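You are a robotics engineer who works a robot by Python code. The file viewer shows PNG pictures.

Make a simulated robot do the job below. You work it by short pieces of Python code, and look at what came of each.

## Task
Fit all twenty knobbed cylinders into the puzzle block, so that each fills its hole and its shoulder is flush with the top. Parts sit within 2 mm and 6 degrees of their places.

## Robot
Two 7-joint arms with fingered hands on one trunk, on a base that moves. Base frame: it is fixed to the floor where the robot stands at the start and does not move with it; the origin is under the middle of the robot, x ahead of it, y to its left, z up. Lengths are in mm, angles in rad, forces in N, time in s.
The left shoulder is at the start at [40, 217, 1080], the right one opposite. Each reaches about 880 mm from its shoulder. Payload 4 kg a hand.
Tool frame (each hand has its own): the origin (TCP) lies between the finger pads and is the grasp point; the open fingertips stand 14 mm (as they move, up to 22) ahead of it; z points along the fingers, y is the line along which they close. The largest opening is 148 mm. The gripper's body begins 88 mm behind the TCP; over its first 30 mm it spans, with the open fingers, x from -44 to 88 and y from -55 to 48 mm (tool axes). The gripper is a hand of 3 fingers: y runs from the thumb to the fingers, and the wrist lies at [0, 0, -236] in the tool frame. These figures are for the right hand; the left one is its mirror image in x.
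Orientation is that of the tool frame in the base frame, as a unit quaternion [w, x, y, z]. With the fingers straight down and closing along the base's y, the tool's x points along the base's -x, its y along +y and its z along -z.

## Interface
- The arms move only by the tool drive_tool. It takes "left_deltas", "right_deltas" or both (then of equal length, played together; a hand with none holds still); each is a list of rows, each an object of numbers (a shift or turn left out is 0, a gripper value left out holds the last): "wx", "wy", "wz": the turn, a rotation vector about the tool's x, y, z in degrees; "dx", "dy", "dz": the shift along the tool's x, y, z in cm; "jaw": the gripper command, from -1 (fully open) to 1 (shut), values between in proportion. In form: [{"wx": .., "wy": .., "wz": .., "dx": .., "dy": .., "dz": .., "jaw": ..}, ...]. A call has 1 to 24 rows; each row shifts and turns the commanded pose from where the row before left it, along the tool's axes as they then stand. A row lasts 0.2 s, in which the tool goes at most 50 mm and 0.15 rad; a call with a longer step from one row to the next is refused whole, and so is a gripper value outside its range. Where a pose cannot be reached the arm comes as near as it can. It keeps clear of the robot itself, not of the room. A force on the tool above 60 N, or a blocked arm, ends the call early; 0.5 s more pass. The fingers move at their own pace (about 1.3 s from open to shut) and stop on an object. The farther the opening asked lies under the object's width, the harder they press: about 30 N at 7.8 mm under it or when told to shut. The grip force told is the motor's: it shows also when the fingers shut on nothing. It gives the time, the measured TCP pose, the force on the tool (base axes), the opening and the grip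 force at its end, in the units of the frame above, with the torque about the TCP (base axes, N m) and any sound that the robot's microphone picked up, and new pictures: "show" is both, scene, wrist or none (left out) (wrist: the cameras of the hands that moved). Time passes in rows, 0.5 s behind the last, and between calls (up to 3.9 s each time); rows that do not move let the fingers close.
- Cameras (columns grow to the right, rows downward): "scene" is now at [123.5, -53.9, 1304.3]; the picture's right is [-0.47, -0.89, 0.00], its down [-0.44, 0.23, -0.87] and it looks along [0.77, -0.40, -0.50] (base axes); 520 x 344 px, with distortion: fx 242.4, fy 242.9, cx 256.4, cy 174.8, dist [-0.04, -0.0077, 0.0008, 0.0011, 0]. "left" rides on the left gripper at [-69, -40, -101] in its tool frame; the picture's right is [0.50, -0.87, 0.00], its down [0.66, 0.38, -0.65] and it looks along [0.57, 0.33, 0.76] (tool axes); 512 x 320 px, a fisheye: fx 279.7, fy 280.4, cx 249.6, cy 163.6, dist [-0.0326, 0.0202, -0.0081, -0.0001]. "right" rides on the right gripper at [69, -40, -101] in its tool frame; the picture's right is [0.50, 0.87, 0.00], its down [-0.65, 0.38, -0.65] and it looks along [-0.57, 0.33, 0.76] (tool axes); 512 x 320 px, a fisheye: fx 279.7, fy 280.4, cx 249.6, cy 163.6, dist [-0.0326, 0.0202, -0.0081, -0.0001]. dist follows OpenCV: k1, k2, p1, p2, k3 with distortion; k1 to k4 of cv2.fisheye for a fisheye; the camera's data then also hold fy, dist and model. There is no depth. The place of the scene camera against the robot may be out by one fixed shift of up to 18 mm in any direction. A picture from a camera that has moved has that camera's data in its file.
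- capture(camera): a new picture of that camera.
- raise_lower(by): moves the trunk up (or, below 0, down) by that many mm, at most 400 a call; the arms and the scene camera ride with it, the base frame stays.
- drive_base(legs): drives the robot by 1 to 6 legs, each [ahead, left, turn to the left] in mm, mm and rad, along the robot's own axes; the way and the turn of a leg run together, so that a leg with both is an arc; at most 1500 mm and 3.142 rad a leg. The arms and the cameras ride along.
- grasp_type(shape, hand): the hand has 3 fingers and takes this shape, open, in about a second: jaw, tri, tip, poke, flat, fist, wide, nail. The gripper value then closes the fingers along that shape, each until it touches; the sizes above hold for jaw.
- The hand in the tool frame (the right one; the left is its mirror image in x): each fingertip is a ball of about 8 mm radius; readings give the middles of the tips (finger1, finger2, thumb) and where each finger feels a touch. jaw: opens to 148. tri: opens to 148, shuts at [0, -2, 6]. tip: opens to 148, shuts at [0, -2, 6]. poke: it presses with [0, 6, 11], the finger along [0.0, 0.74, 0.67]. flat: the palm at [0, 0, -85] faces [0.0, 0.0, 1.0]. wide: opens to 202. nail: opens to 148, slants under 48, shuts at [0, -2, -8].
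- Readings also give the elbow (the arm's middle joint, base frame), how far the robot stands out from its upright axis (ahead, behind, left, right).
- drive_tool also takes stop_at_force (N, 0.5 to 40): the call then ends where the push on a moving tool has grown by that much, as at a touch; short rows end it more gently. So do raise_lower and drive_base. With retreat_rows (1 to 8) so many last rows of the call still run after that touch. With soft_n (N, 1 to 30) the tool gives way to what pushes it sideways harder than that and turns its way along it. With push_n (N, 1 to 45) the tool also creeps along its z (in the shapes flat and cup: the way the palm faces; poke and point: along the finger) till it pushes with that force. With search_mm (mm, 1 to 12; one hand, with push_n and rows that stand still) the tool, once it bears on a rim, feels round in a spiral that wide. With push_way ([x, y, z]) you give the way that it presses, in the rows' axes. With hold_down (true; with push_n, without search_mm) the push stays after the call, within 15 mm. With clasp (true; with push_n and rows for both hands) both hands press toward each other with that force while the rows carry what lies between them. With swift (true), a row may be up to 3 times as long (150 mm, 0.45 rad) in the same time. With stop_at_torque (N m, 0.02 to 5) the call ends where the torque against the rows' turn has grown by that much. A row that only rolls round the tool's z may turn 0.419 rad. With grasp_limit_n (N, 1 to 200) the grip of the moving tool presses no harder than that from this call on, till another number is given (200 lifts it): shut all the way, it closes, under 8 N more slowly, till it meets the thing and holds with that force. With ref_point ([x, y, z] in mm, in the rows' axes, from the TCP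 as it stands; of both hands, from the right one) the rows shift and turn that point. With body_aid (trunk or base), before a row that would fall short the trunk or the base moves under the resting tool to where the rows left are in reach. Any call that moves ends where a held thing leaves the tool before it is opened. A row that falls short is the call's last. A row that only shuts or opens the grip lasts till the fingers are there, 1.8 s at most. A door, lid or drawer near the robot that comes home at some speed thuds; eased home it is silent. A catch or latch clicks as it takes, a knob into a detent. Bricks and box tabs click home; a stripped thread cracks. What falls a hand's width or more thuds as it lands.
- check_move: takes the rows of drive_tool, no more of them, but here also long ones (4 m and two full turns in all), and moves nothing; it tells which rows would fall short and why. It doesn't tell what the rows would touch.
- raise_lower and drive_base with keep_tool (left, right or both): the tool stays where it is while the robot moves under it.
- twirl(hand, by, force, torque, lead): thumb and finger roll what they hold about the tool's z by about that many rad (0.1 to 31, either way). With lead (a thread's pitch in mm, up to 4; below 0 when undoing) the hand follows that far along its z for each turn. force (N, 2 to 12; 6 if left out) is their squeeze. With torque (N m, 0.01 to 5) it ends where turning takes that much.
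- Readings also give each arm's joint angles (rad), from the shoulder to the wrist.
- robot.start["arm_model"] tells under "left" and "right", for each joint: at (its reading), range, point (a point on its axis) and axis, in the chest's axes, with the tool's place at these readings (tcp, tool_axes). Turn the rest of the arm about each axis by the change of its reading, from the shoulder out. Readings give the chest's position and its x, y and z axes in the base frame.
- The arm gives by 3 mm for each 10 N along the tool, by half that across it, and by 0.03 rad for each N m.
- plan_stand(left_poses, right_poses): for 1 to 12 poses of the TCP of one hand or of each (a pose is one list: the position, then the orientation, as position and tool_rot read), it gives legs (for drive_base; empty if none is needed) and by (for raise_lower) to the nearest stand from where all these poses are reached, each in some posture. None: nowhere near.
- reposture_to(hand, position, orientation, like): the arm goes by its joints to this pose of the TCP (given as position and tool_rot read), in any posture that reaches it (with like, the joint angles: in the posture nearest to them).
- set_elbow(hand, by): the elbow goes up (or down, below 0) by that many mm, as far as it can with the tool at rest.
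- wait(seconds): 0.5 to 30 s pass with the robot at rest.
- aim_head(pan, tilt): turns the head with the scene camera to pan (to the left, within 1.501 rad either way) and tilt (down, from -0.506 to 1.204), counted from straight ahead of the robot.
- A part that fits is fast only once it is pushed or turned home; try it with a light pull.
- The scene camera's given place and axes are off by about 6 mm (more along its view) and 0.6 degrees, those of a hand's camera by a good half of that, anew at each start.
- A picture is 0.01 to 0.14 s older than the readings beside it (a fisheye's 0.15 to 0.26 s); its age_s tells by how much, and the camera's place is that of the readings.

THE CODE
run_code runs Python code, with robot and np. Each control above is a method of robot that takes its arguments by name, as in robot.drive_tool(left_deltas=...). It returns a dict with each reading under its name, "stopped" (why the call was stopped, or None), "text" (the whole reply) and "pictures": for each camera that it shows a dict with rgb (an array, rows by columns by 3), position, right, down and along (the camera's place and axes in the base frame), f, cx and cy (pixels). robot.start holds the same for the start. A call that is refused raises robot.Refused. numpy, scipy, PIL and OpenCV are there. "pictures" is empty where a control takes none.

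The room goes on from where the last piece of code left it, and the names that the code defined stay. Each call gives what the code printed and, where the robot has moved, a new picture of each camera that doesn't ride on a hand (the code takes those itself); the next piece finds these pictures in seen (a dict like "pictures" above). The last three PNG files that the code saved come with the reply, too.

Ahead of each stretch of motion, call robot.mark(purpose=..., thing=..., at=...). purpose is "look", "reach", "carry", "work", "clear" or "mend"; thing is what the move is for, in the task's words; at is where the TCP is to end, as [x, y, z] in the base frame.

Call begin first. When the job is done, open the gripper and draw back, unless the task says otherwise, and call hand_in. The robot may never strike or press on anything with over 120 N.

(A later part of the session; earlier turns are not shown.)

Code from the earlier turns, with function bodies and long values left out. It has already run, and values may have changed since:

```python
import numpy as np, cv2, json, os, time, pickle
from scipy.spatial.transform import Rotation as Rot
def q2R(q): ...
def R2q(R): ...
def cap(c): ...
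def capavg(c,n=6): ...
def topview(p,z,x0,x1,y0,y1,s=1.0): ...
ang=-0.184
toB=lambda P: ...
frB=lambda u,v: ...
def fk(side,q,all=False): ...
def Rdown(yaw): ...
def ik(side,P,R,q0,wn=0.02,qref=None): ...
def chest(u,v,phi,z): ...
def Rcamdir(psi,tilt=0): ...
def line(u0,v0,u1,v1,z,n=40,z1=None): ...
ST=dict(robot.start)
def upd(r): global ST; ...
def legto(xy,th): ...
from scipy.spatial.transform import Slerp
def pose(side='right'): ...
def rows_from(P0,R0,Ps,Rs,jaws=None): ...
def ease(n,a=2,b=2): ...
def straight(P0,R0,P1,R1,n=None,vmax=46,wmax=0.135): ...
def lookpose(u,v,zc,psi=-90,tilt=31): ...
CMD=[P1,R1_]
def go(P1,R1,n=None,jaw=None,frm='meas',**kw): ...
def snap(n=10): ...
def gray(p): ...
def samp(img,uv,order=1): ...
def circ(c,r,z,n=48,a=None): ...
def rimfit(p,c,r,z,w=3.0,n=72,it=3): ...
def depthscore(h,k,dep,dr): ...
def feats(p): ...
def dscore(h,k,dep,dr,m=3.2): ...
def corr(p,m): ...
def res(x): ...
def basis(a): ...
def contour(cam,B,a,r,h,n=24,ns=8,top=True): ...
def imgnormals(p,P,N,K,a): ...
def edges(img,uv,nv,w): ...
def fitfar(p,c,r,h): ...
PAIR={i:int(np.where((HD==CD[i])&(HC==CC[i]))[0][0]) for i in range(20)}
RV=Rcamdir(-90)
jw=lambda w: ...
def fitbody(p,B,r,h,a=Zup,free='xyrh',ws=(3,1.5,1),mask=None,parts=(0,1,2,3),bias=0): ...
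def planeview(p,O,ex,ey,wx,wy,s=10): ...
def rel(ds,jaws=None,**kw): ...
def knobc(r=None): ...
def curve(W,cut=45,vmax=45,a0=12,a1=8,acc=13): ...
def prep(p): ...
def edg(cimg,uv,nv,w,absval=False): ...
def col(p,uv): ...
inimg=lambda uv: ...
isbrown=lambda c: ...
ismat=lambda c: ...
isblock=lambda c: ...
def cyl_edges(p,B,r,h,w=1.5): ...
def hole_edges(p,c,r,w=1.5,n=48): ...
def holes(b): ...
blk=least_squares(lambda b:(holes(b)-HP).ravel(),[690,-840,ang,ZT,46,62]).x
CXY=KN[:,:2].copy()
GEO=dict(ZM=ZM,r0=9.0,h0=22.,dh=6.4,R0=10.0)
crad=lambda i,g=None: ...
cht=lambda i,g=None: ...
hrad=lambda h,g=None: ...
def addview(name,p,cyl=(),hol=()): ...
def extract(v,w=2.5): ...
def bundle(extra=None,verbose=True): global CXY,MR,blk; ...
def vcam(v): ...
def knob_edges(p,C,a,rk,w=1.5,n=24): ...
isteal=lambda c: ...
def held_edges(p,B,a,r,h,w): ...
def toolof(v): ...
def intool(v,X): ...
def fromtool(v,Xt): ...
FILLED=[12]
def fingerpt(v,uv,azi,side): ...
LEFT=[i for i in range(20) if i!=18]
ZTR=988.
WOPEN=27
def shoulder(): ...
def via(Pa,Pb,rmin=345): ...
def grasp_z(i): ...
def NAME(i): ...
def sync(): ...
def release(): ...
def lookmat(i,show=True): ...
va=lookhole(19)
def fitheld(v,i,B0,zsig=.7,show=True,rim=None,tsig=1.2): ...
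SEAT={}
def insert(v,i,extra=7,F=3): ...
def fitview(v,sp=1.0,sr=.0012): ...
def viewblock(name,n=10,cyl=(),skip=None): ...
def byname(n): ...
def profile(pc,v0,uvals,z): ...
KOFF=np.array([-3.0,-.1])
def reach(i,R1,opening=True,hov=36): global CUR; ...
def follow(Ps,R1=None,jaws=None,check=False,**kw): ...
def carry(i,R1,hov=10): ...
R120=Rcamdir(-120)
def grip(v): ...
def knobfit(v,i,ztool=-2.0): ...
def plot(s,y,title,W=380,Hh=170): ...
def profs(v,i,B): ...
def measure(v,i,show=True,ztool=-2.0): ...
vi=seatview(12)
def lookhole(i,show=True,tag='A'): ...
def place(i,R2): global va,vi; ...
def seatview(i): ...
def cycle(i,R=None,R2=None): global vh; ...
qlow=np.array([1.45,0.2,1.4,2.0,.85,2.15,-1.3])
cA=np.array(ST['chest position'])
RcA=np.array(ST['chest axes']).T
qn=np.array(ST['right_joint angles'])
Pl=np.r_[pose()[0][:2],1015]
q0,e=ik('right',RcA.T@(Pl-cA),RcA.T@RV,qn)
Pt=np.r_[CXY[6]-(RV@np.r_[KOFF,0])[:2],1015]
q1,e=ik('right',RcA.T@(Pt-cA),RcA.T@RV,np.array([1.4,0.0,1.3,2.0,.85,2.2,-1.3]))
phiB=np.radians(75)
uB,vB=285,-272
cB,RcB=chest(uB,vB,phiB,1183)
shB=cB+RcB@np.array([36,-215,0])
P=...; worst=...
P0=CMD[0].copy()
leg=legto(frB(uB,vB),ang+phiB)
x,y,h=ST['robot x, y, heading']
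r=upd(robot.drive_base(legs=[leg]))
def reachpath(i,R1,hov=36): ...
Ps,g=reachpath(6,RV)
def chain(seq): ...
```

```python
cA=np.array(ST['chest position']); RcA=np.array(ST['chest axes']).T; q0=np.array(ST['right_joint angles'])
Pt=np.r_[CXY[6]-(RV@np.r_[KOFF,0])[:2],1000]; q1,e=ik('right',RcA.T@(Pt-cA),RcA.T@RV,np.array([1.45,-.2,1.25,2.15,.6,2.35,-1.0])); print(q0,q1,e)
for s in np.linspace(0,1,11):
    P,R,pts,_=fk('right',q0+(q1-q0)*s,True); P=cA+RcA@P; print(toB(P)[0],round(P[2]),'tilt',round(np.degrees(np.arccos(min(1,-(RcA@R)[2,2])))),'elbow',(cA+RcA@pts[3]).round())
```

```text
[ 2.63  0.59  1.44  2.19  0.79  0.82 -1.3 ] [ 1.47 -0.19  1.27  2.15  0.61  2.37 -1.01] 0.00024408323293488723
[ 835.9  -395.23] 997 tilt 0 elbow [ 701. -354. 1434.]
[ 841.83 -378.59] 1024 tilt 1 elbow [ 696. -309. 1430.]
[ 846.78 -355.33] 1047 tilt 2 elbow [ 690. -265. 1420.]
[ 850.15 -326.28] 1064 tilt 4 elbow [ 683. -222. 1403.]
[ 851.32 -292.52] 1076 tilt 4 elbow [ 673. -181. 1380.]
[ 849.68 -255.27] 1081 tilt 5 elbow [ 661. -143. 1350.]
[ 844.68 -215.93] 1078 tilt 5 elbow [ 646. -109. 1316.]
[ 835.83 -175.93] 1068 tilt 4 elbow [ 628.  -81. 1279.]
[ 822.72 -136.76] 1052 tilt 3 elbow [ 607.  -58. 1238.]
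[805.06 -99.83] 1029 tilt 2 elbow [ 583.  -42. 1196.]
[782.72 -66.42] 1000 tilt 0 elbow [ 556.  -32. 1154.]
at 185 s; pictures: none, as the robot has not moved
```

```python
Pt=np.r_[CXY[6]-(RV@np.r_[KOFF,0])[:2],grasp_z(6)+40]; q1,e=ik('right',RcA.T@(Pt-cA),RcA.T@RV,q1)
CUR=6; robot.mark(purpose='reach',thing=NAME(6),at=[float(a) for a in Pt-[0,0,40]])
r=upd(robot.reposture_to(hand='right',position=[float(a) for a in Pt],orientation=R2q(RV),like=[float(a) for a in q1]))
P,R=pose(); print(r['t'],r['stopped'],P-Pt,np.degrees(Rot.from_matrix(R@RV.T).as_rotvec()),r['right_joint angles'],r['right_elbow'],r['right_width'])
CMD[:]=[Pt,RV]
vh=lookmat(6); print(vh['ok'])
print(chain([6,7]).split('\n')[0])
```

```text
188.5 None [-0.98 -0.49  0.49] [-0.16 -0.2  -0.07] [1.442, -0.201, 1.295, 2.18, 0.667, 2.342, -1.0] [556.3, -34.5, 1145.9] 26.4
cyl 6 n 7 E [-0.23  0.5  -0.08] d 29.6 (30) h 39.8 (40) e 0.15 body-map [-0.03  0.07] knob-body [ 0.12 -0.66] delta [  0.51   0.56 -40.56]
True
right hand would fall short: row 8 (row 8: joint 1 at its end (1 is at the shoulder); short by 87.0 mm and 0.0 rad; another posture of the arm reaches the last pose; with body_aid the robot looks for a place from which the rows are in reach)
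at 189 s; pictures: scene, hover.png
```

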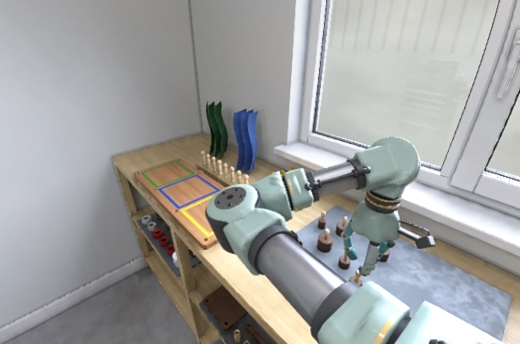

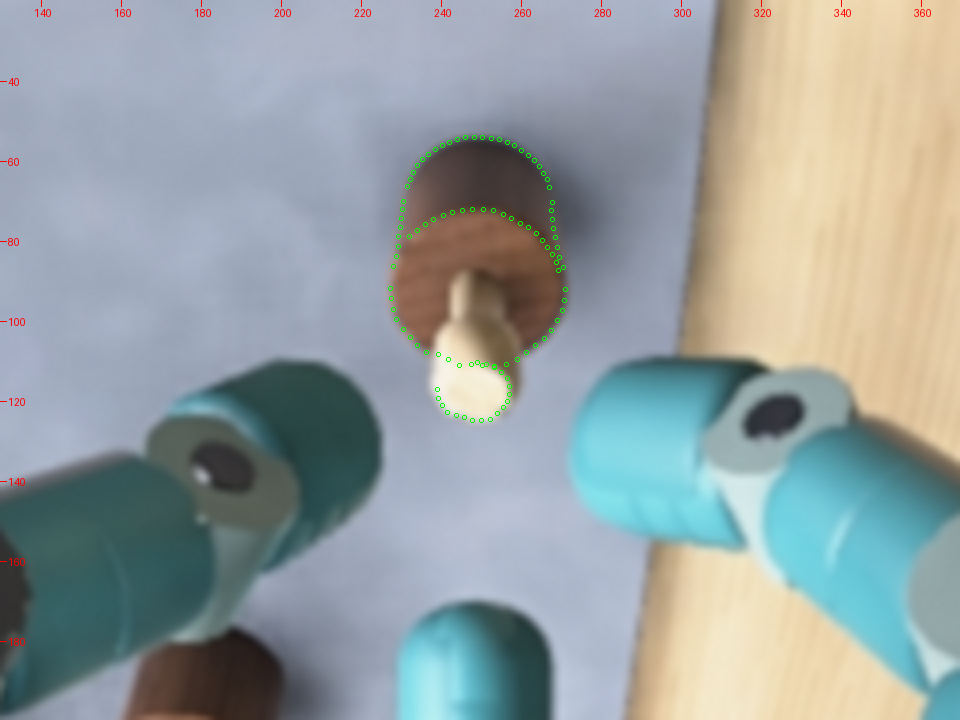

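```python
def chain(seq,psi=-90,psim=-90,rmin=345):
    Ps=[];Rs=[]; last=pose()[0]; Rl=pose()[1]
    for i in seq:
        R=R120 if i==4 else Rcamdir(psim); R2=Rcamdir(psi); a=np.r_[CXY[i],grasp_z(i)]; b=np.r_[holes(blk)[PAIR[i],:2],941]; zt=grasp_z(i)+90
        Rm=Slerp([0,1],Rot.from_matrix([R,R2]))(.5).as_matrix()
        if np.linalg.norm((last-a)[:2])>50:
            for P in via(np.r_[last[:2],988],np.r_[a[:2],988],rmin): Ps.append(P); Rs.append(Rm)
        Ps+=[a,np.r_[a[:2],zt]]; Rs+=[R,R]
        for P in via(np.r_[a[:2],zt],np.r_[b[:2],zt],rmin): Ps.append(P); Rs.append(Rm)
        Ps+=[np.r_[b[:2],zt],b]; Rs+=[R2,R2]; last=b
    try: return robot.check_move(right_deltas=rows_from(*pose(),Ps,Rs))['text'].split('\n')[0][:130]
    except Exception as e: return str(e)[:100]
for psi in(-60,-90,-120,-150):
    for s in ([6],[6,7],[6,2],[6,8],[6,4],[6,0],[6,1]): print(psi,s,chain(s,psi))
```

```text
-60 [6] every row is in reach
-60 [6, 7] right hand would fall short: row 8 (row 8: joint 1 at its end (1 is at the shoulder); short by 87.0 mm and 0.07 rad; another postu
-60 [6, 2] every row is in reach
-60 [6, 8] every row is in reach
-60 [6, 4] every row is in reach
-60 [6, 0] every row is in reach
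-60 [6, 1] every row is in reach
-90 [6] every row is in reach
-90 [6, 7] right hand would fall short: row 8 (row 8: joint 1 at its end (1 is at the shoulder); short by 87.0 mm and 0.0 rad; another postur
-90 [6, 2] every row is in reach
-90 [6, 8] every row is in reach
-90 [6, 4] every row is in reach
-90 [6, 0] every row is in reach
-90 [6, 1] every row is in reach
-120 [6] every row is in reach
-120 [6, 7] right hand would fall short: row 8 (row 8: joint 1 at its end (1 is at the shoulder); short by 86.0 mm and 0.07 rad; another postu
-120 [6, 2] every row is in reach
-120 [6, 8] every row is in reach
-120 [6, 4] every row is in reach
-120 [6, 0] every row is in reach
-120 [6, 1] every row is in reach
-150 [6] every row is in reach
-150 [6, 7] every row is in reach
-150 [6, 2] every row is in reach
-150 [6, 8] every row is in reach
-150 [6, 4] every row is in reach
-150 [6, 0] every row is in reach
-150 [6, 1] every row is in reach
at 189 s; pictures: scene
```

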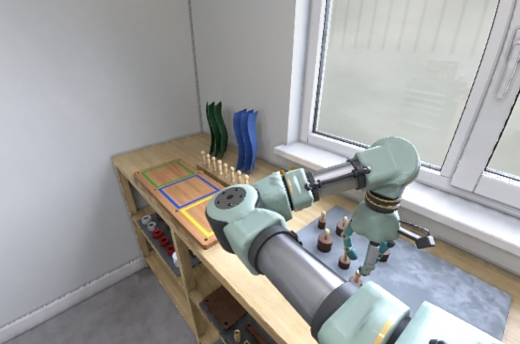

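```python
R150=Rcamdir(-150)
def carry(i,R1,hov=10):
    h=PAIR[i]; sync(); P0=CMD[0].copy(); c=holes(blk)[h]; off=KOFF+np.clip(knobc()[:2],-3,3)*.6
    for R in ([R1,R150] if R1 is not R150 else [R150,RV]):
        P1=np.r_[c[:2]-(R@np.r_[off,0])[:2],grasp_z(i)+blk[3]-GEO['ZM']+hov]
        zt=grasp_z(i)+90
        Pa=np.r_[P0[:2],zt]; Pb=np.r_[P1[:2],zt]
        Ps=curve([P0,Pa]+via(Pa,Pb)+[Pb,P1],cut=24,a0=12,a1=8,acc=12); Ps=np.vstack([Ps,Ps[-1:]])
        if len(Ps)>24: Ps=curve([P0,Pa]+via(Pa,Pb)+[Pb,P1],cut=24,vmax=49,a0=16,a1=10,acc=16); Ps=np.vstack([Ps,Ps[-1:]])
        if len(Ps)>24: Ps=Ps[:-1]
        txt=follow(Ps,R,check=True)
        if txt.startswith('every'): break
        print(txt)
    else: raise RuntimeError('carry')
    robot.mark(purpose='carry',thing=NAME(i),at=[float(a) for a in P1-[0,0,hov+cht(i)]])
    r=follow(Ps,R); LEFT.remove(i); print(r['right_joint angles']); return r
def reach(i,R1,opening=True,hov=36):
    global CUR
    sync(); P0=CMD[0].copy(); g=np.r_[CXY[i]-(R1@np.r_[KOFF,0])[:2],grasp_z(i)]
    P1=g+[0,0,hov]; Pa=np.r_[P0[:2],ZTR]; Pb=np.r_[P1[:2],max(ZTR,P1[2])]
    W=[P0,Pa]+via(Pa,Pb)+([Pb,P1] if Pb[2]-P1[2]>6 else [P1])
    for kw in (dict(a0=12,a1=10),dict(vmax=49,a0=16,a1=12,acc=17)):
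        Ps=curve(W,cut=22,**kw); Ps=np.vstack(([P0[None]] if opening else [])+[Ps,Ps[-1:]])
        if len(Ps)<=24: break
    jaws=[jw(WOPEN)]*len(Ps)
    txt=follow(Ps,R1,jaws,check=True)
    if not txt.startswith('every'): print(txt); raise RuntimeError('reach')
    robot.mark(purpose='reach',thing=NAME(i),at=[float(a) for a in g]); CUR=i
    return follow(Ps,R1,jaws,grasp_limit_n=10)
assert grip(vh); place(6,RV); os.remove('hole6.png')
print(chain([7]),chain([7],-150),chain([5]),sep='\n')
```

```text
t 190.8 stop None P [ 757.8 -207.7  944.4] moved [  1.4   1.3 -40. ] asked [  0.51   0.56 -40.53] F [-0.1, -0.6, 0.1] w 9.6 g 10.4
tips [[11.0, 7.0, 4.4], [-9.8, 4.7, 6.0], [-0.9, -11.3, 5.6]] touch [[6.9, 4.6, 5.6], [-4.8, 3.1, 6.2], [0.9, -5.3, 5.1]] knob [ 1.21  0.35 11.84]
t 196.3 rows 21 stop None err [ 0.15 -0.21 -1.97] [-0.1  -0.05 -0.07] F [-0.5, -0.4, -0.4] w 9.6 g 9.9 elbow z 1151.3 []
[2.45, 1.71, 0.405, 1.634, 0.773, 2.377, -2.321]
hole 17 n 9 med 0.19 E [ 1.45  0.73 -0.66] | knob [-1.8  -0.48 -2.  ] ds 0.40 dl -0.31 [-0.36  0.25] | delta [  2.24   2.39 -11.51]
t 196.9 stop None P [ 624.8 -827.9  988.3] moved [ 2.7  2.2 -4.2] asked [ 2.24  2.39 -6.01] F [-0.1, -0.8, -0.9] w 9.6 g 9.7
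hole 17 n 8 med 0.20 E [ 2.49  1.56 -1.04] | knob [-1.79 -0.46 -2.  ] ds 0.40 dl -0.28 [-0.38  0.18] | delta [ 1.01  0.13 -7.32]
t 199.9 stop stopped in row 12 (right hand): the force on the tool changed by as much as was asked; the commanded pose now lies on the row's line, as far along as the tool got P [ 624.8 -827.8  941.5] moved [  0.    0.1 -46.8] asked [  1.01   0.13 -55.05] F [-1.6, -0.8, 2.0] w 10.2 g 8.5
sunk 39.5 of 40.7 tips [ 0.52  0.8  12.18]
seat view 0.23 [ 1.57  0.2  -0.09] tool z 942.0
every row is in reach
every row is in reach
every row is in reach
at 200 s; pictures: scene, seat6.png
```

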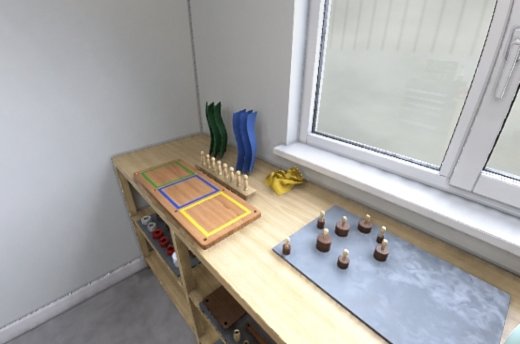

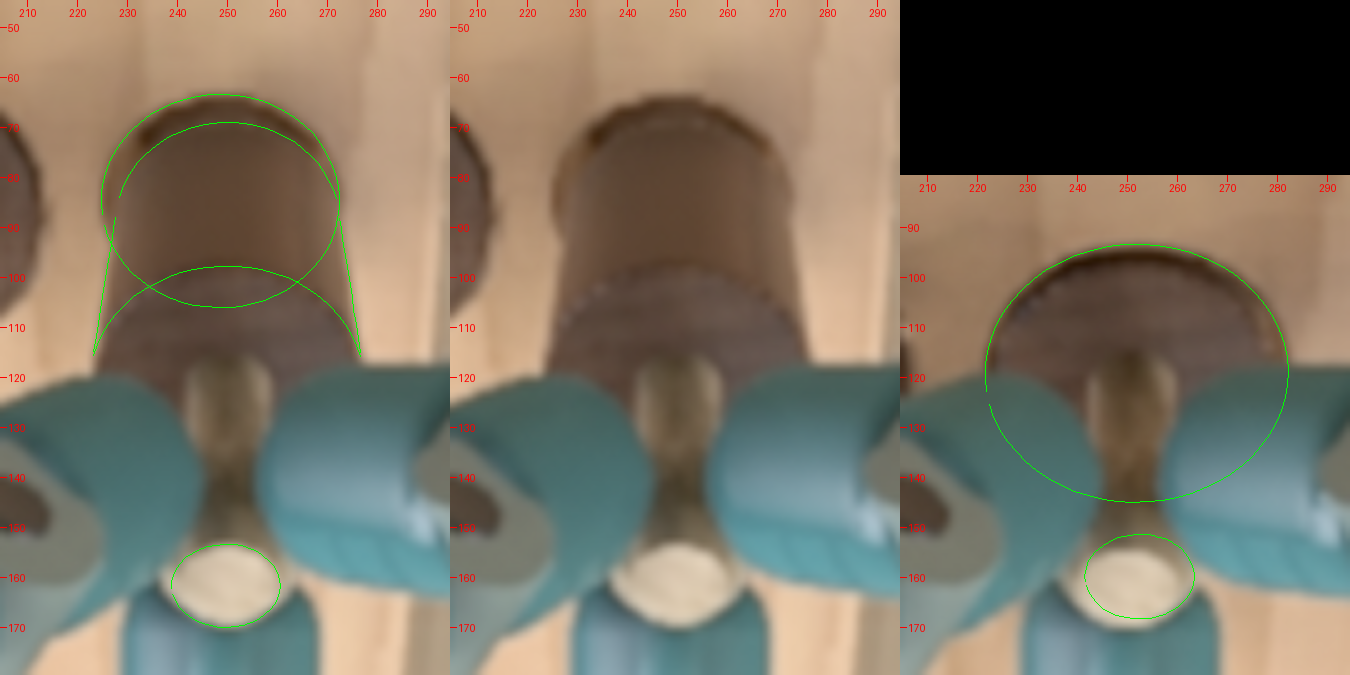

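```python
def place(i,R2):
    global va,vi
    r=carry(i,R2,hov=11); assert r['stopped'] is None and 6<r['right_width']<16
    va=lookhole(i); assert va['ok'],'hole check'
    if np.linalg.norm(va['delta'][:2])>3.6:
        d=va['delta']; sync(); rel([[d[0],d[1],d[2]+5.5],[0,0,0],[0,0,0]]); va=lookhole(i,tag='B'); assert va['ok'],'hole check 2'
    assert insert(va,i),'seat check'
    FILLED.append(PAIR[i]); vi=seatview(i)
for i in (7,5,2): cycle(i)
```

```text
===== 7 knobbed cylinder 36 mm wide, 28 mm tall -> hole 18
t 205.6 rows 21 stop None err [ 0.91 -0.42 -0.09] [-0.1  -0.05 -0.07] F [-0.4, 0.5, 0.7] w 27.1 g 0.0 elbow z 1230.5 []
cyl 7 n 5 E [-0.22 -0.62 -0.7 ] d 35.8 (36) h 27.4 (28) e 0.11 body-map [0.17 0.13] knob-body [ 0.15 -0.38] delta [ -0.28   0.23 -36.61]
t 208.1 stop None P [ 914.5 -237.   931.8] moved [ -1.4   1.  -36. ] asked [ -0.28   0.23 -36.26] F [0.3, 0.9, 0.9] w 10.1 g 10.6
tips [[10.8, 5.3, 6.6], [-10.9, 5.1, 5.9], [-0.1, -11.6, 5.0]] touch [[4.7, 2.2, 6.3], [-5.2, 3.5, 5.7], [0.1, -6.9, 5.4]] knob [-0.   0.3 11.9]
t 214.7 rows 23 stop None err [0.09 0.61 0.65] [-0.06 -0.15  0.08] F [-0.3, 0.2, 0.3] w 11.1 g 9.8 elbow z 1124.4 []
[2.171, 1.92, 0.559, 1.354, 0.853, 2.548, -2.302]
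hole 18 n 11 med 0.20 E [1.45 0.49 0.14] | knob [-4.07 -0.9  -2.  ] ds 0.50 dl 0.97 [ 1.04 -0.89] | delta [ -0.2    1.99 -12.27]
t 217.4 stop stopped in row 9 (right hand): the force on the tool changed by as much as was asked; the commanded pose now lies on the row's line, as far along as the tool got P [ 612.  -890.4  941.1] moved [  1.3   0.5 -42. ] asked [ -0.2    1.99 -47.98] F [0.5, 0.7, 1.6] w 11.3 g 9.9
sunk 29.7 of 28.7 tips [-1.17 -0.37 11.28]
seat view 0.25 [ 1.21 -0.    0.41] tool z 940.9
===== 5 knobbed cylinder 30 mm wide, 22 mm tall -> hole 1
t 223.9 rows 23 stop None err [-1.21  0.64 -1.28] [-0.06 -0.15  0.08] F [-0.1, 0.0, 1.2] w 27.1 g 0.1 elbow z 1202.7 []
cyl 5 n 6 E [-1.23  1.35 -1.62] d 29.9 (30) h 21.1 (22) e 0.10 body-map [-0.14 -0.32] knob-body [ 0.1  -0.48] delta [  1.22  -0.47 -35.83]
t 226.4 stop None P [ 824.1 -160.7  925.4] moved [  1.5   0.1 -35.2] asked [  1.22  -0.47 -35.27] F [-0.8, 0.1, 0.2] w 9.2 g 10.0
tips [[10.9, 5.8, 5.1], [-11.5, 6.0, 5.9], [0.2, -9.2, 4.9]] touch [[5.4, 2.5, 4.8], [-6.1, 3.9, 4.4], [-0.2, -4.9, 4.2]] knob [-0.33  2.49 11.71]
t 231.6 rows 21 stop None err [-0.66 -0.04 -0.04] [-0.06 -0.15  0.08] F [-0.1, 0.2, 0.4] w 9.3 g 9.7 elbow z 1246.5 []
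[2.552, 1.34, 0.777, 1.412, 0.827, 1.724, -1.517]
hole 1 n 9 med 0.24 E [ 0.41 -1.32 -0.97] | knob [-3.49  0.68 -2.  ] ds 0.40 dl 0.03 [0.06 0.  ] | delta [  0.94   2.15 -11.57]
t 234.1 stop stopped in row 8 (right hand): the force on the tool changed by as much as was asked; the commanded pose now lies on the row's line, as far along as the tool got P [ 771.6 -792.7  940.9] moved [  2.7   1.9 -35.5] asked [  0.94   2.15 -41.27] F [-0.4, 0.2, -0.3] w 9.8 g 9.8
sunk 23.9 of 22.7 tips [-0.65  2.25 11.48]
seat view 0.28 [0.73 0.03 1.81] tool z 940.5
===== 2 knobbed cylinder 42 mm wide, 34 mm tall -> hole 19
t 240.8 rows 22 stop None err [-2.24 -0.47  1.  ] [-0.06 -0.15  0.08] F [-0.4, 0.7, 0.6] w 28.0 g 0.0 elbow z 1235.8 []
cyl 2 n 3 E [-0.27  1.45  0.04] d 41.9 (42) h 33.3 (34) e 0.12 body-map [0.15 0.29] knob-body [ 0.15 -0.69] delta [  1.73   1.31 -36.8 ]
t 243.4 stop None P [855.6 -91.3 937.2] moved [  3.7   1.3 -37.7] asked [  1.73   1.31 -36.9 ] F [0.2, -0.3, 0.8] w 11.6 g 6.8
tips [[12.5, 7.2, 5.0], [-9.7, 4.4, 4.4], [-0.5, -10.0, 4.3]] touch [[7.2, 4.1, 5.6], [-3.4, 3.4, 5.2], [0.9, -5.3, 5.1]] knob [ 1.92  1.68 11.93]
t 250.5 rows 24 stop None err [-1.45  0.45 -1.36] [-0.05  0.1   0.08] F [0.7, 0.6, 0.2] w 10.4 g 7.5 elbow z 1127.9 []
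[1.953, 2.128, 0.578, 0.988, 1.073, 2.608, -2.129]
hole 19 n 10 med 0.22 E [ 0.91 -0.73 -0.69] | knob [-2.84  1.19 -2.  ] ds 0.30 dl -0.91 [-0.6   1.23] | delta [  3.97   1.49 -10.82]
t 251.1 stop None P [ 605.7 -951.2  981.1] moved [ 6.   0.6 -6. ] asked [ 3.97  1.49 -5.32] F [-0.2, 0.3, -1.3] w 10.4 g 6.8
hole 19 n 10 med 0.21 E [ 2.71  1.05 -1.94] | knob [-2.84  1.2  -2.  ] ds 0.10 dl -0.73 [-0.49  0.97] | delta [ 0.64 -1.15 -6.63]
t 254.0 stop stopped in row 11 (right hand): the force on the tool changed by as much as was asked; the commanded pose now lies on the row's line, as far along as the tool got P [ 604.7 -950.9  939.2] moved [ -1.    0.3 -41.9] asked [  0.64  -1.15 -48.35] F [-0.2, 0.7, -0.5] w 10.3 g 8.6
sunk 35.3 of 34.7 tips [ 2.14  1.71 11.73]
seat view 0.24 [ 2.49 -0.27 -0.66] tool z 939.8
at 254 s; pictures: scene, seat7.png, seat5.png, seat2.png
```

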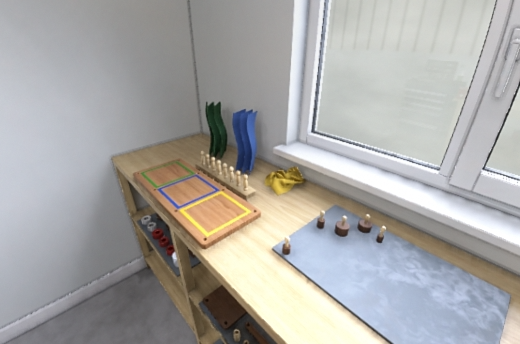

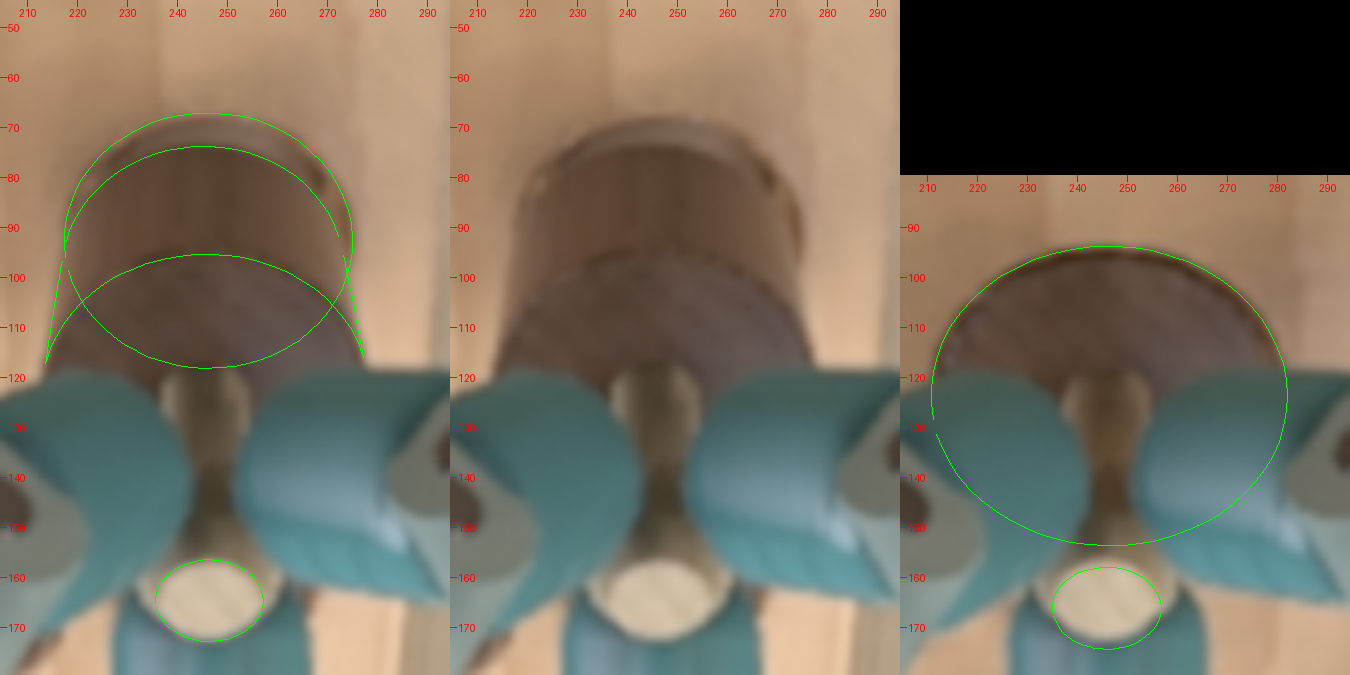

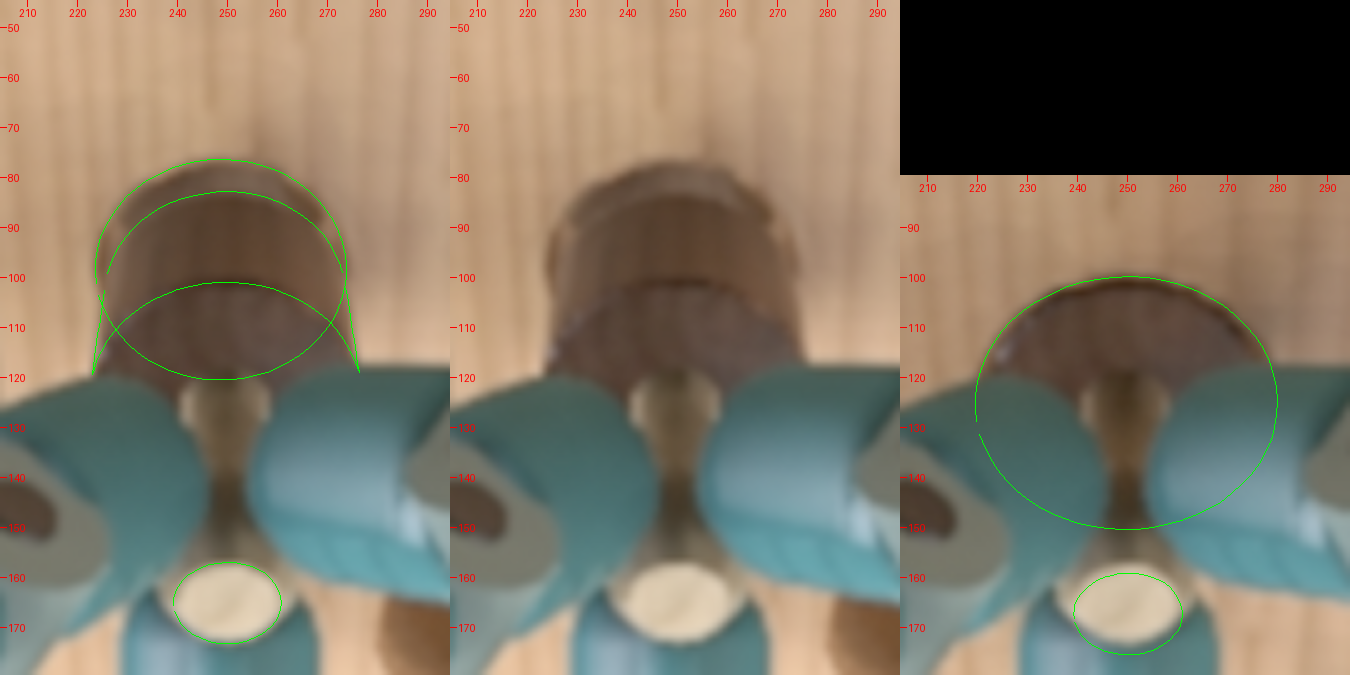

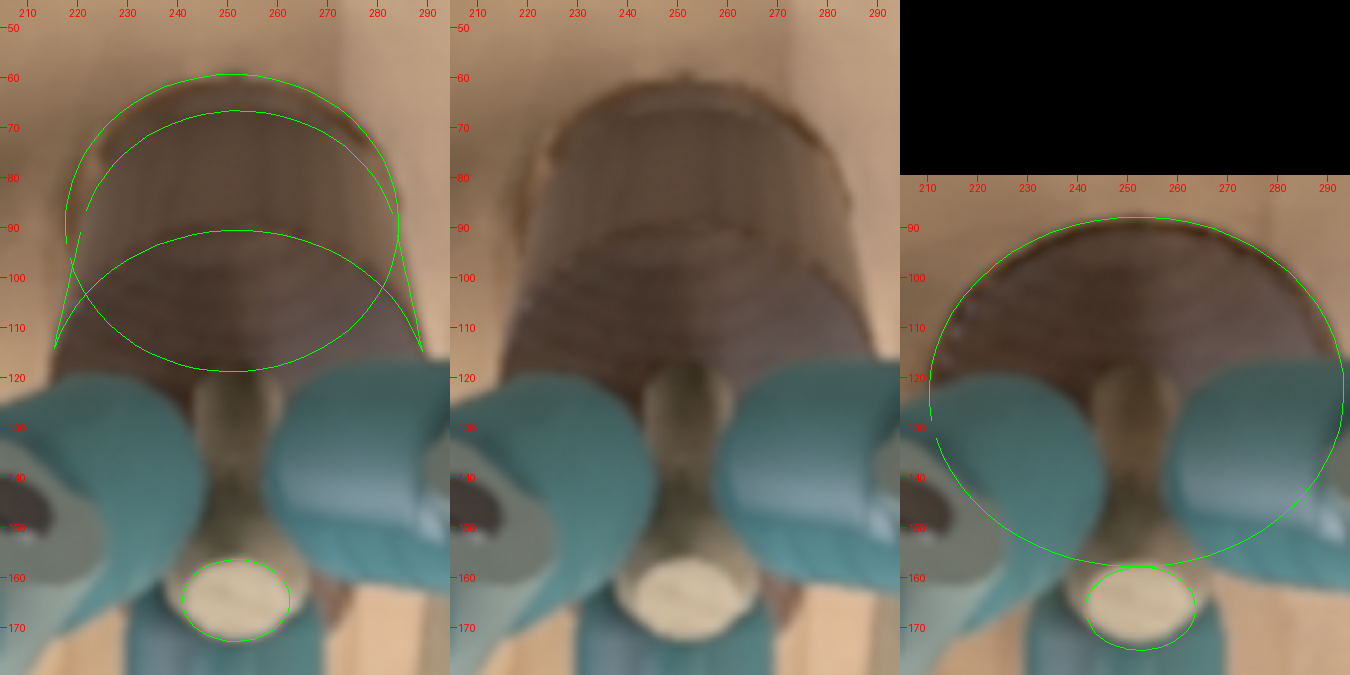

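```python
def place(i,R2):
    global va,vi
    r=carry(i,R2,hov=11); assert r['stopped'] is None and 6<r['right_width']<16
    va=lookhole(i); assert va['ok'],'hole check'
    if np.linalg.norm(va['delta'][:2])>3.6:
        d=va['delta']; sync(); rel([[d[0],d[1],d[2]+5.5]]+[[0,0,0]]*3); va=lookhole(i,tag='B'); assert va['ok'],'hole check 2'
    assert insert(va,i),'seat check'
    FILLED.append(PAIR[i]); vi=seatview(i)
cycle(8); cycle(4,R120,R150); cycle(3)
```

```text
===== 8 knobbed cylinder 18 mm wide, 22 mm tall -> hole 13
t 259.7 rows 23 stop None err [0.8  0.78 0.12] [-0.1   0.21 -0.07] F [0.6, 0.1, 1.0] w 27.4 g 0.1 elbow z 1196.3 []
cyl 8 n 5 E [-1.62  1.19 -0.51] d 17.4 (18) h 21.8 (22) e 0.11 body-map [-0.18 -0.09] knob-body [ 0.01 -0.71] delta [ -0.64  -0.06 -37.3 ]
t 262.3 stop None P [ 976.7 -218.5  923.8] moved [ -2.5   1.5 -38.2] asked [ -0.64  -0.06 -36.71] F [-0.3, 0.0, 0.4] w 10.2 g 10.3
tips [[11.3, 5.9, 4.9], [-11.2, 5.1, 4.8], [0.0, -10.1, 5.6]] touch [[5.9, 5.2, 5.6], [-5.3, 4.4, 5.1], [0.4, -5.1, 5.4]] knob [ 0.18  1.76 11.86]
t 267.5 rows 24 stop None err [ 0.89 -1.44  1.36] [0.   0.   0.08] F [0.6, -0.6, 0.4] w 9.2 g 9.8 elbow z 1126.1 []
[2.185, 1.911, 0.501, 1.203, 0.951, 2.515, -2.1]
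hole 13 n 13 med 0.20 E [ 1.5   0.39 -2.86] | knob [-2.91  1.38 -1.99] ds 0.40 dl 0.64 [ 0.55 -0.73] | delta [  1.93   2.98 -15.56]
t 270.1 stop stopped in row 8 (right hand): the force on the tool changed by as much as was asked; the commanded pose now lies on the row's line, as far along as the tool got P [ 660.5 -898.8  941. ] moved [  2.8   2.7 -36.8] asked [  1.93   2.98 -45.26] F [0.7, 0.0, -0.1] w 9.6 g 9.8
sunk 21.2 of 22.7 tips [-0.33  1.86 11.97]
seat view 0.25 [2.19 0.12 0.78] tool z 940.7
===== 4 knobbed cylinder 42 mm wide, 22 mm tall -> hole 3
t 276.0 rows 22 stop None err [-0.   -0.05 -0.08] [-0.13  0.09  0.24] F [-0.3, -0.9, -0.7] w 28.8 g 0.0 elbow z 1189.0 []
cyl 4 n 3 E [0.68 0.85 0.85] d 41.7 (42) h 21.4 (22) e 0.16 body-map [0.25 0.27] knob-body [-0.18 -0.62] delta [  1.49  -0.27 -35.47]
t 278.4 stop None P [1008.1 -166.2  924.9] moved [  0.9   0.1 -36.9] asked [  1.49  -0.27 -35.69] F [0.3, 0.2, -0.7] w 10.5 g 9.9
tips [[12.4, 5.6, 5.3], [-9.9, 6.0, 5.0], [-0.4, -11.0, 4.1]] touch [[7.1, 2.9, 5.0], [-4.4, 2.4, 5.2], [0.1, -6.7, 3.7]] knob [ 1.16  1.03 12.13]
t 283.3 rows 22 stop None err [ 0.26 -0.33 -0.54] [-0.1   0.12 -0.01] F [-1.2, 0.0, 0.7] w 10.6 g 9.7 elbow z 1142.2 []
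[2.011, 1.929, 0.543, 0.799, 1.22, 2.4, -0.588]
hole 3 n 11 med 0.26 E [ 2.89 -0.2  -2.18] | knob [-2.68 -0.2  -2.  ] ds -0.60 dl -0.88 [-0.71  1.04] | delta [  2.15  -1.4  -12.51]
t 285.7 stop stopped in row 8 (right hand): the force on the tool changed by as much as was asked; the commanded pose now lies on the row's line, as far along as the tool got P [ 749.6 -916.4  941. ] moved [  2.8  -2.6 -34.9] asked [  2.15  -1.4  -42.21] F [-0.6, 0.8, 0.7] w 10.8 g 10.4
sunk 22.4 of 22.7 tips [ 1.84  0.62 11.84]
seat view 0.27 [ 3.98 -1.04 -1.1 ] tool z 940.7
===== 3 knobbed cylinder 42 mm wide, 28 mm tall -> hole 5
t 291.4 rows 23 stop None err [-1.42  0.82 -0.69] [-0.25  0.26  0.08] F [0.5, 0.8, 0.4] w 27.5 g 0.1 elbow z 1246.9 []
cyl 3 n 3 E [-2.21 -0.67 -1.93] d 42.0 (42) h 26.9 (28) e 0.11 body-map [0.07 0.26] knob-body [ 0.04 -0.58] delta [  2.11   0.88 -38.33]
t 293.8 stop None P [ 948.5 -110.2  930.7] moved [  1.6   2.  -36.5] asked [  2.11   0.88 -36.82] F [0.0, 0.9, 0.5] w 9.4 g 10.6
tips [[10.3, 4.9, 6.1], [-10.5, 5.9, 4.9], [-0.3, -12.1, 4.9]] touch [[5.2, 1.8, 5.8], [-6.0, 3.9, 4.8], [-1.2, -5.8, 5.9]] knob [-0.37 -0.25 11.85]
t 298.3 rows 21 stop None err [ 0.43 -1.04  2.85] [0.1  0.05 0.08] F [-0.6, 0.3, -0.5] w 9.4 g 10.5 elbow z 1320.8 []
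[2.618, 1.08, 0.937, 1.782, 0.812, 1.374, -1.492]
hole 5 n 6 med 0.21 E [ 2.37  1.71 -1.01] | knob [-4.58 -0.25 -2.  ] ds 0.70 dl 0.72 [ 0.99 -0.45] | delta [  1.01   1.33 -14.9 ]
t 300.9 stop stopped in row 9 (right hand): the force on the tool changed by as much as was asked; the commanded pose now lies on the row's line, as far along as the tool got P [ 735.9 -724.3  940.4] moved [  1.8   1.1 -44.9] asked [  1.01   1.33 -50.61] F [0.1, -0.1, 0.3] w 9.3 g 10.5
sunk 30.0 of 28.7 tips [-1.44 -0.77 11.83]
seat view 0.22 [2.25 0.13 0.13] tool z 939.9
at 301 s; pictures: scene, seat8.png, seat4.png, seat3.png
```

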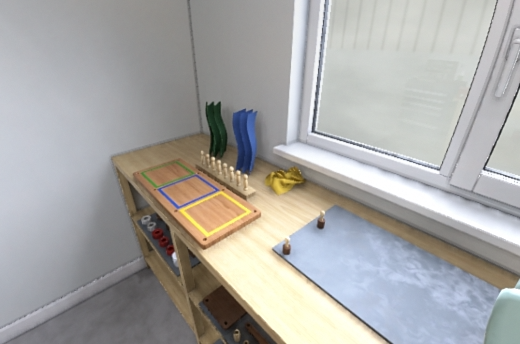

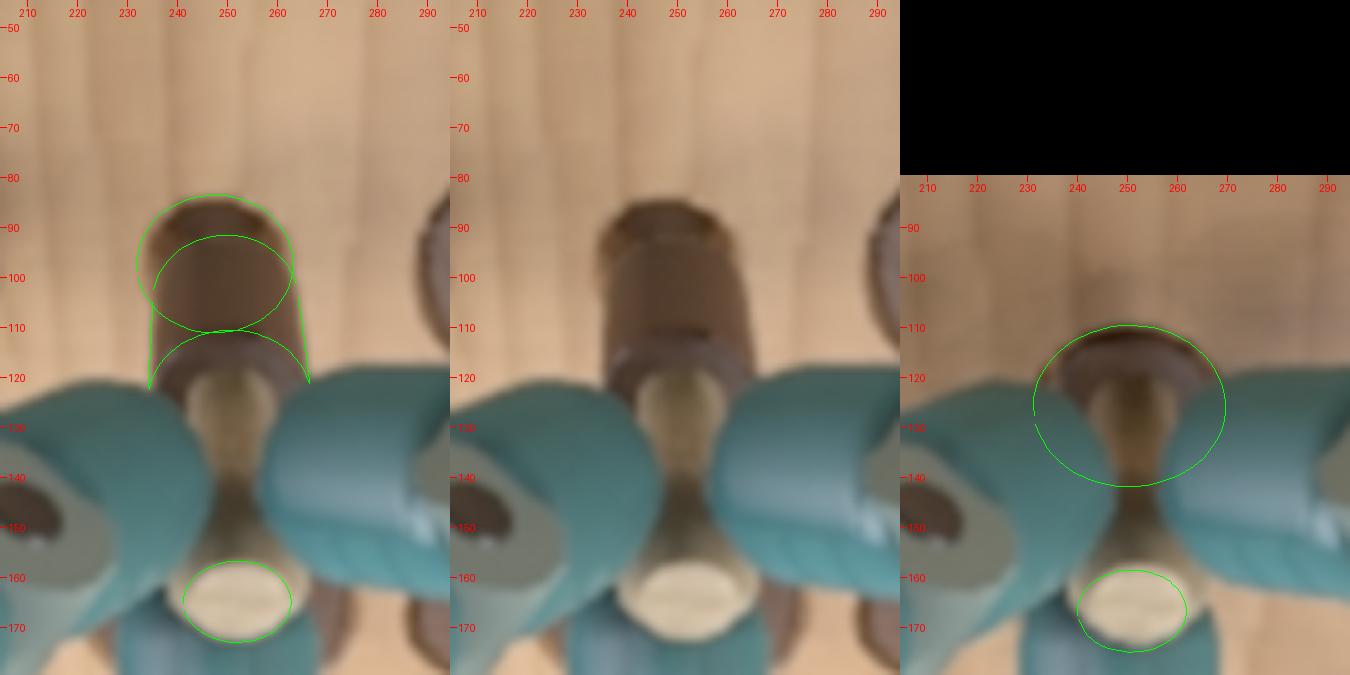

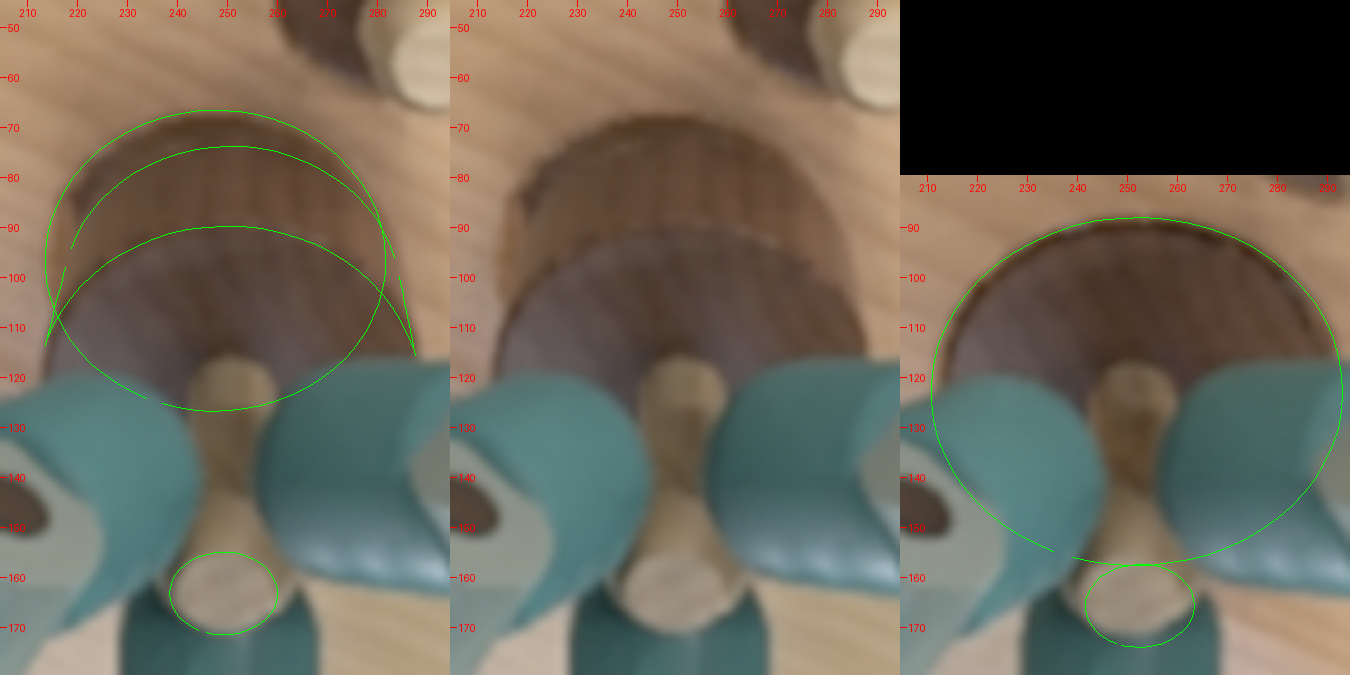

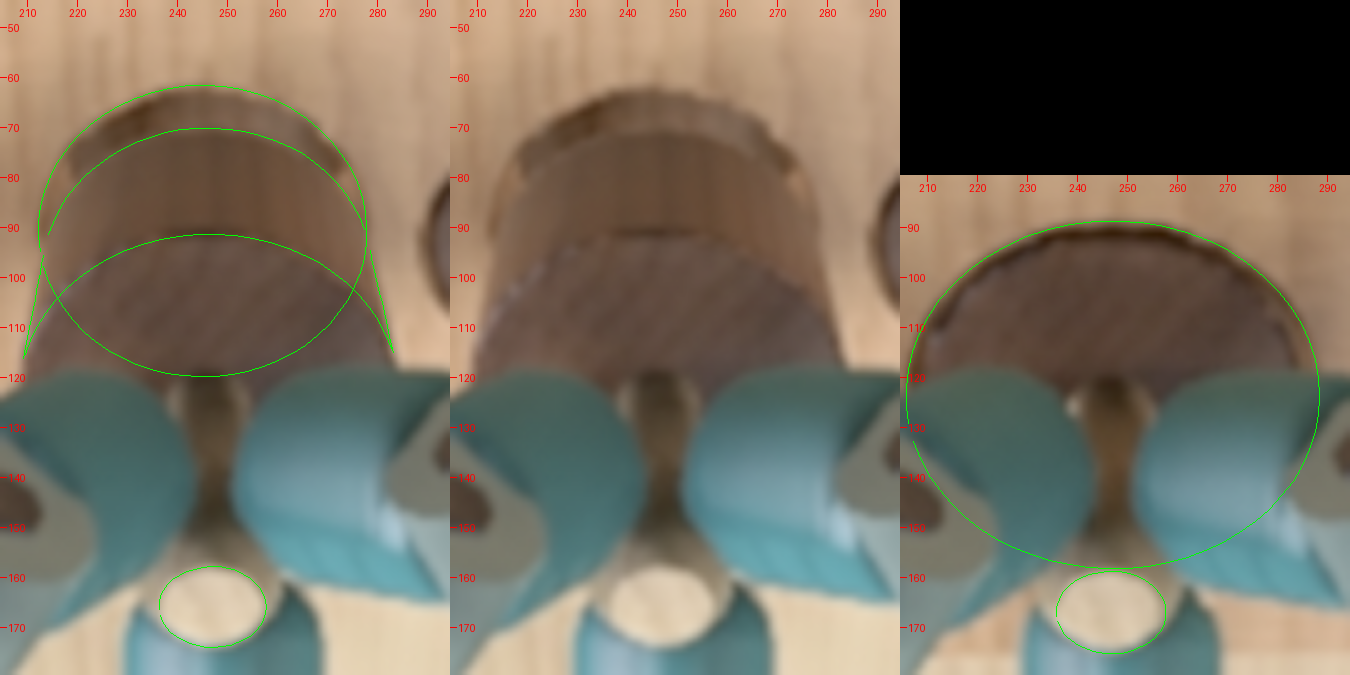

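```python
print(ST['right_joint angles'])
for s in ([0],[1],[0,1],[1,0]): print(s,chain(s),'|',chain(s,-150))
```

```text
[2.597, 1.138, 1.038, 1.789, 0.915, 1.269, -1.48]
[0] every row is in reach | every row is in reach
[1] every row is in reach | every row is in reach
[0, 1] every row is in reach | every row is in reach
[1, 0] every row is in reach | every row is in reach
at 301 s; pictures: scene
```

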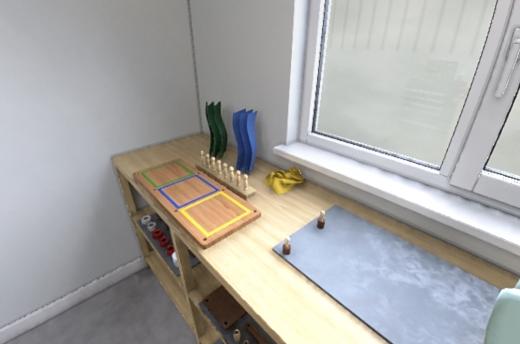

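```python
cycle(0); cycle(1); print(LEFT,sorted(FILLED),{k:round(v,1) for k,v in SEAT.items()})
```

```text
===== 0 knobbed cylinder 24 mm wide, 22 mm tall -> hole 16
t 307.2 rows 22 stop None err [ 0.01  2.46 -0.78] [ 0.    0.   -0.07] F [1.0, -0.9, 0.2] w 27.4 g 0.0 elbow z 1240.9 []
cyl 0 n 2 E [-0.64 -0.75 -1.13] d 23.8 (24) h 21.1 (22) e 0.11 body-map [0.07 0.26] knob-body [ 0.18 -0.61] delta [  0.92  -1.05 -36.21]
t 309.5 stop None P [773.5 -13.7 925.1] moved [  1.2  -1.3 -36. ] asked [  0.92  -1.05 -35.71] F [0.4, 0.4, 1.0] w 10.0 g 10.1
tips [[9.2, 6.1, 4.4], [-12.5, 6.4, 5.5], [0.5, -10.2, 5.3]] touch [[4.8, 3.3, 4.9], [-7.5, 3.7, 5.5], [-0.3, -4.5, 4.8]] knob [-1.72  1.45 11.86]
t 315.4 rows 24 stop None err [-2.35 -0.22 -0.44] [-0.05  0.1  -0.02] F [0.1, -0.2, -0.6] w 10.1 g 6.7 elbow z 1244.0 []
[2.697, 1.36, 0.543, 1.862, 0.885, 1.721, -2.014]
hole 16 n 8 med 0.23 E [ 0.96 -0.1  -0.41] | knob [-4.63  0.15 -2.  ] ds 0.80 dl -0.55 [-0.62  0.47] | delta [  3.9    2.93 -11.92]
t 316.3 stop None P [ 635.9 -768.4  970.5] moved [ 6.1  2.4 -5.5] asked [ 3.9   2.93 -6.42] F [0.1, 0.1, 0.5] w 10.1 g 7.1
hole 16 n 7 med 0.26 E [ 2.21  0.33 -0.67] | knob [-4.63  0.15 -2.  ] ds 0.90 dl -0.44 [-0.47  0.41] | delta [ 0.24 -0.65 -5.74]
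t 318.6 stop stopped in row 8 (right hand): the force on the tool changed by as much as was asked; the commanded pose now lies on the row's line, as far along as the tool got P [ 635.9 -769.4  939.7] moved [  0.   -1.  -30.8] asked [  0.24  -0.65 -35.44] F [-0.3, -1.2, 0.9] w 10.2 g 8.4
sunk 25.1 of 22.7 tips [-1.59  1.14 12.12]
seat view 0.29 [ 2.58 -0.64  0.38] tool z 940.7
===== 1 knobbed cylinder 24 mm wide, 28 mm tall -> hole 7
t 325.0 rows 24 stop None err [-0.22  1.66  2.71] [-0.05  0.1  -0.02] F [-0.4, -0.4, -0.5] w 27.3 g 0.0 elbow z 1192.0 []
cyl 1 n 1 E [-2.99  0.41  0.65] d 23.8 (24) h 26.8 (28) e 0.18 body-map [0.05 0.22] knob-body [ 0.28 -0.89] delta [  0.16   0.44 -38.51]
t 327.3 stop None P [931.6 -47.2 929.6] moved [ -1.7  -1.7 -41. ] asked [  0.16   0.44 -38.61] F [0.4, -0.3, -0.5] w 11.1 g 9.7
tips [[10.2, 6.3, 4.7], [-10.2, 4.2, 5.7], [0.6, -11.7, 4.9]] touch [[5.6, 3.5, 4.7], [-5.1, 2.2, 6.1], [0.2, -7.4, 4.7]] knob [ 0.55 -0.11 11.59]
t 333.5 rows 23 stop None err [0.69 0.25 0.35] [ 0.01  0.26 -0.02] F [0.4, -0.6, -0.9] w 10.2 g 10.0 elbow z 1146.7 []
[2.702, 1.712, 0.106, 1.346, 0.885, 2.377, -1.986]
hole 7 n 10 med 0.20 E [ 1.03 -0.49 -0.74] | knob [-3.29 -1.21 -2.  ] ds 0.50 dl -0.64 [-0.67  0.61] | delta [  0.33   2.26 -12.59]
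t 336.3 stop stopped in row 9 (right hand): the force on the tool changed by as much as was asked; the commanded pose now lies on the row's line, as far along as the tool got P [ 714.  -844.6  939.3] moved [  0.9   1.3 -43.5] asked [  0.33   2.26 -48.3 ] F [0.2, 0.6, 2.0] w 10.1 g 10.2
sunk 30.9 of 28.7 tips [ 0.78 -0.24 11.46]
seat view 0.27 [ 2.32 -0.06  0.79] tool z 939.9
[] [0, 1, 2, 3, 4, 5, 6, 7, 8, 9, 10, 11, 12, 13, 14, 15, 16, 17, 18, 19] {19: np.float64(2.8), 14: np.float64(0.1), 13: np.float64(3.1), 12: 1.5, 16: np.float64(0.8), 17: np.float64(1.7), 15: np.float64(2.2), 10: np.float64(2.0), 11: np.float64(1.4), 9: np.float64(0.3), 6: np.float64(-1.2), 7: np.float64(1.0), 5: np.float64(1.2), 2: np.float64(0.5), 8: np.float64(-1.5), 4: np.float64(-0.3), 3: np.float64(1.3), 0: np.float64(2.4), 1: np.float64(2.2)}
at 336 s; pictures: scene, seat0.png, seat1.png
```

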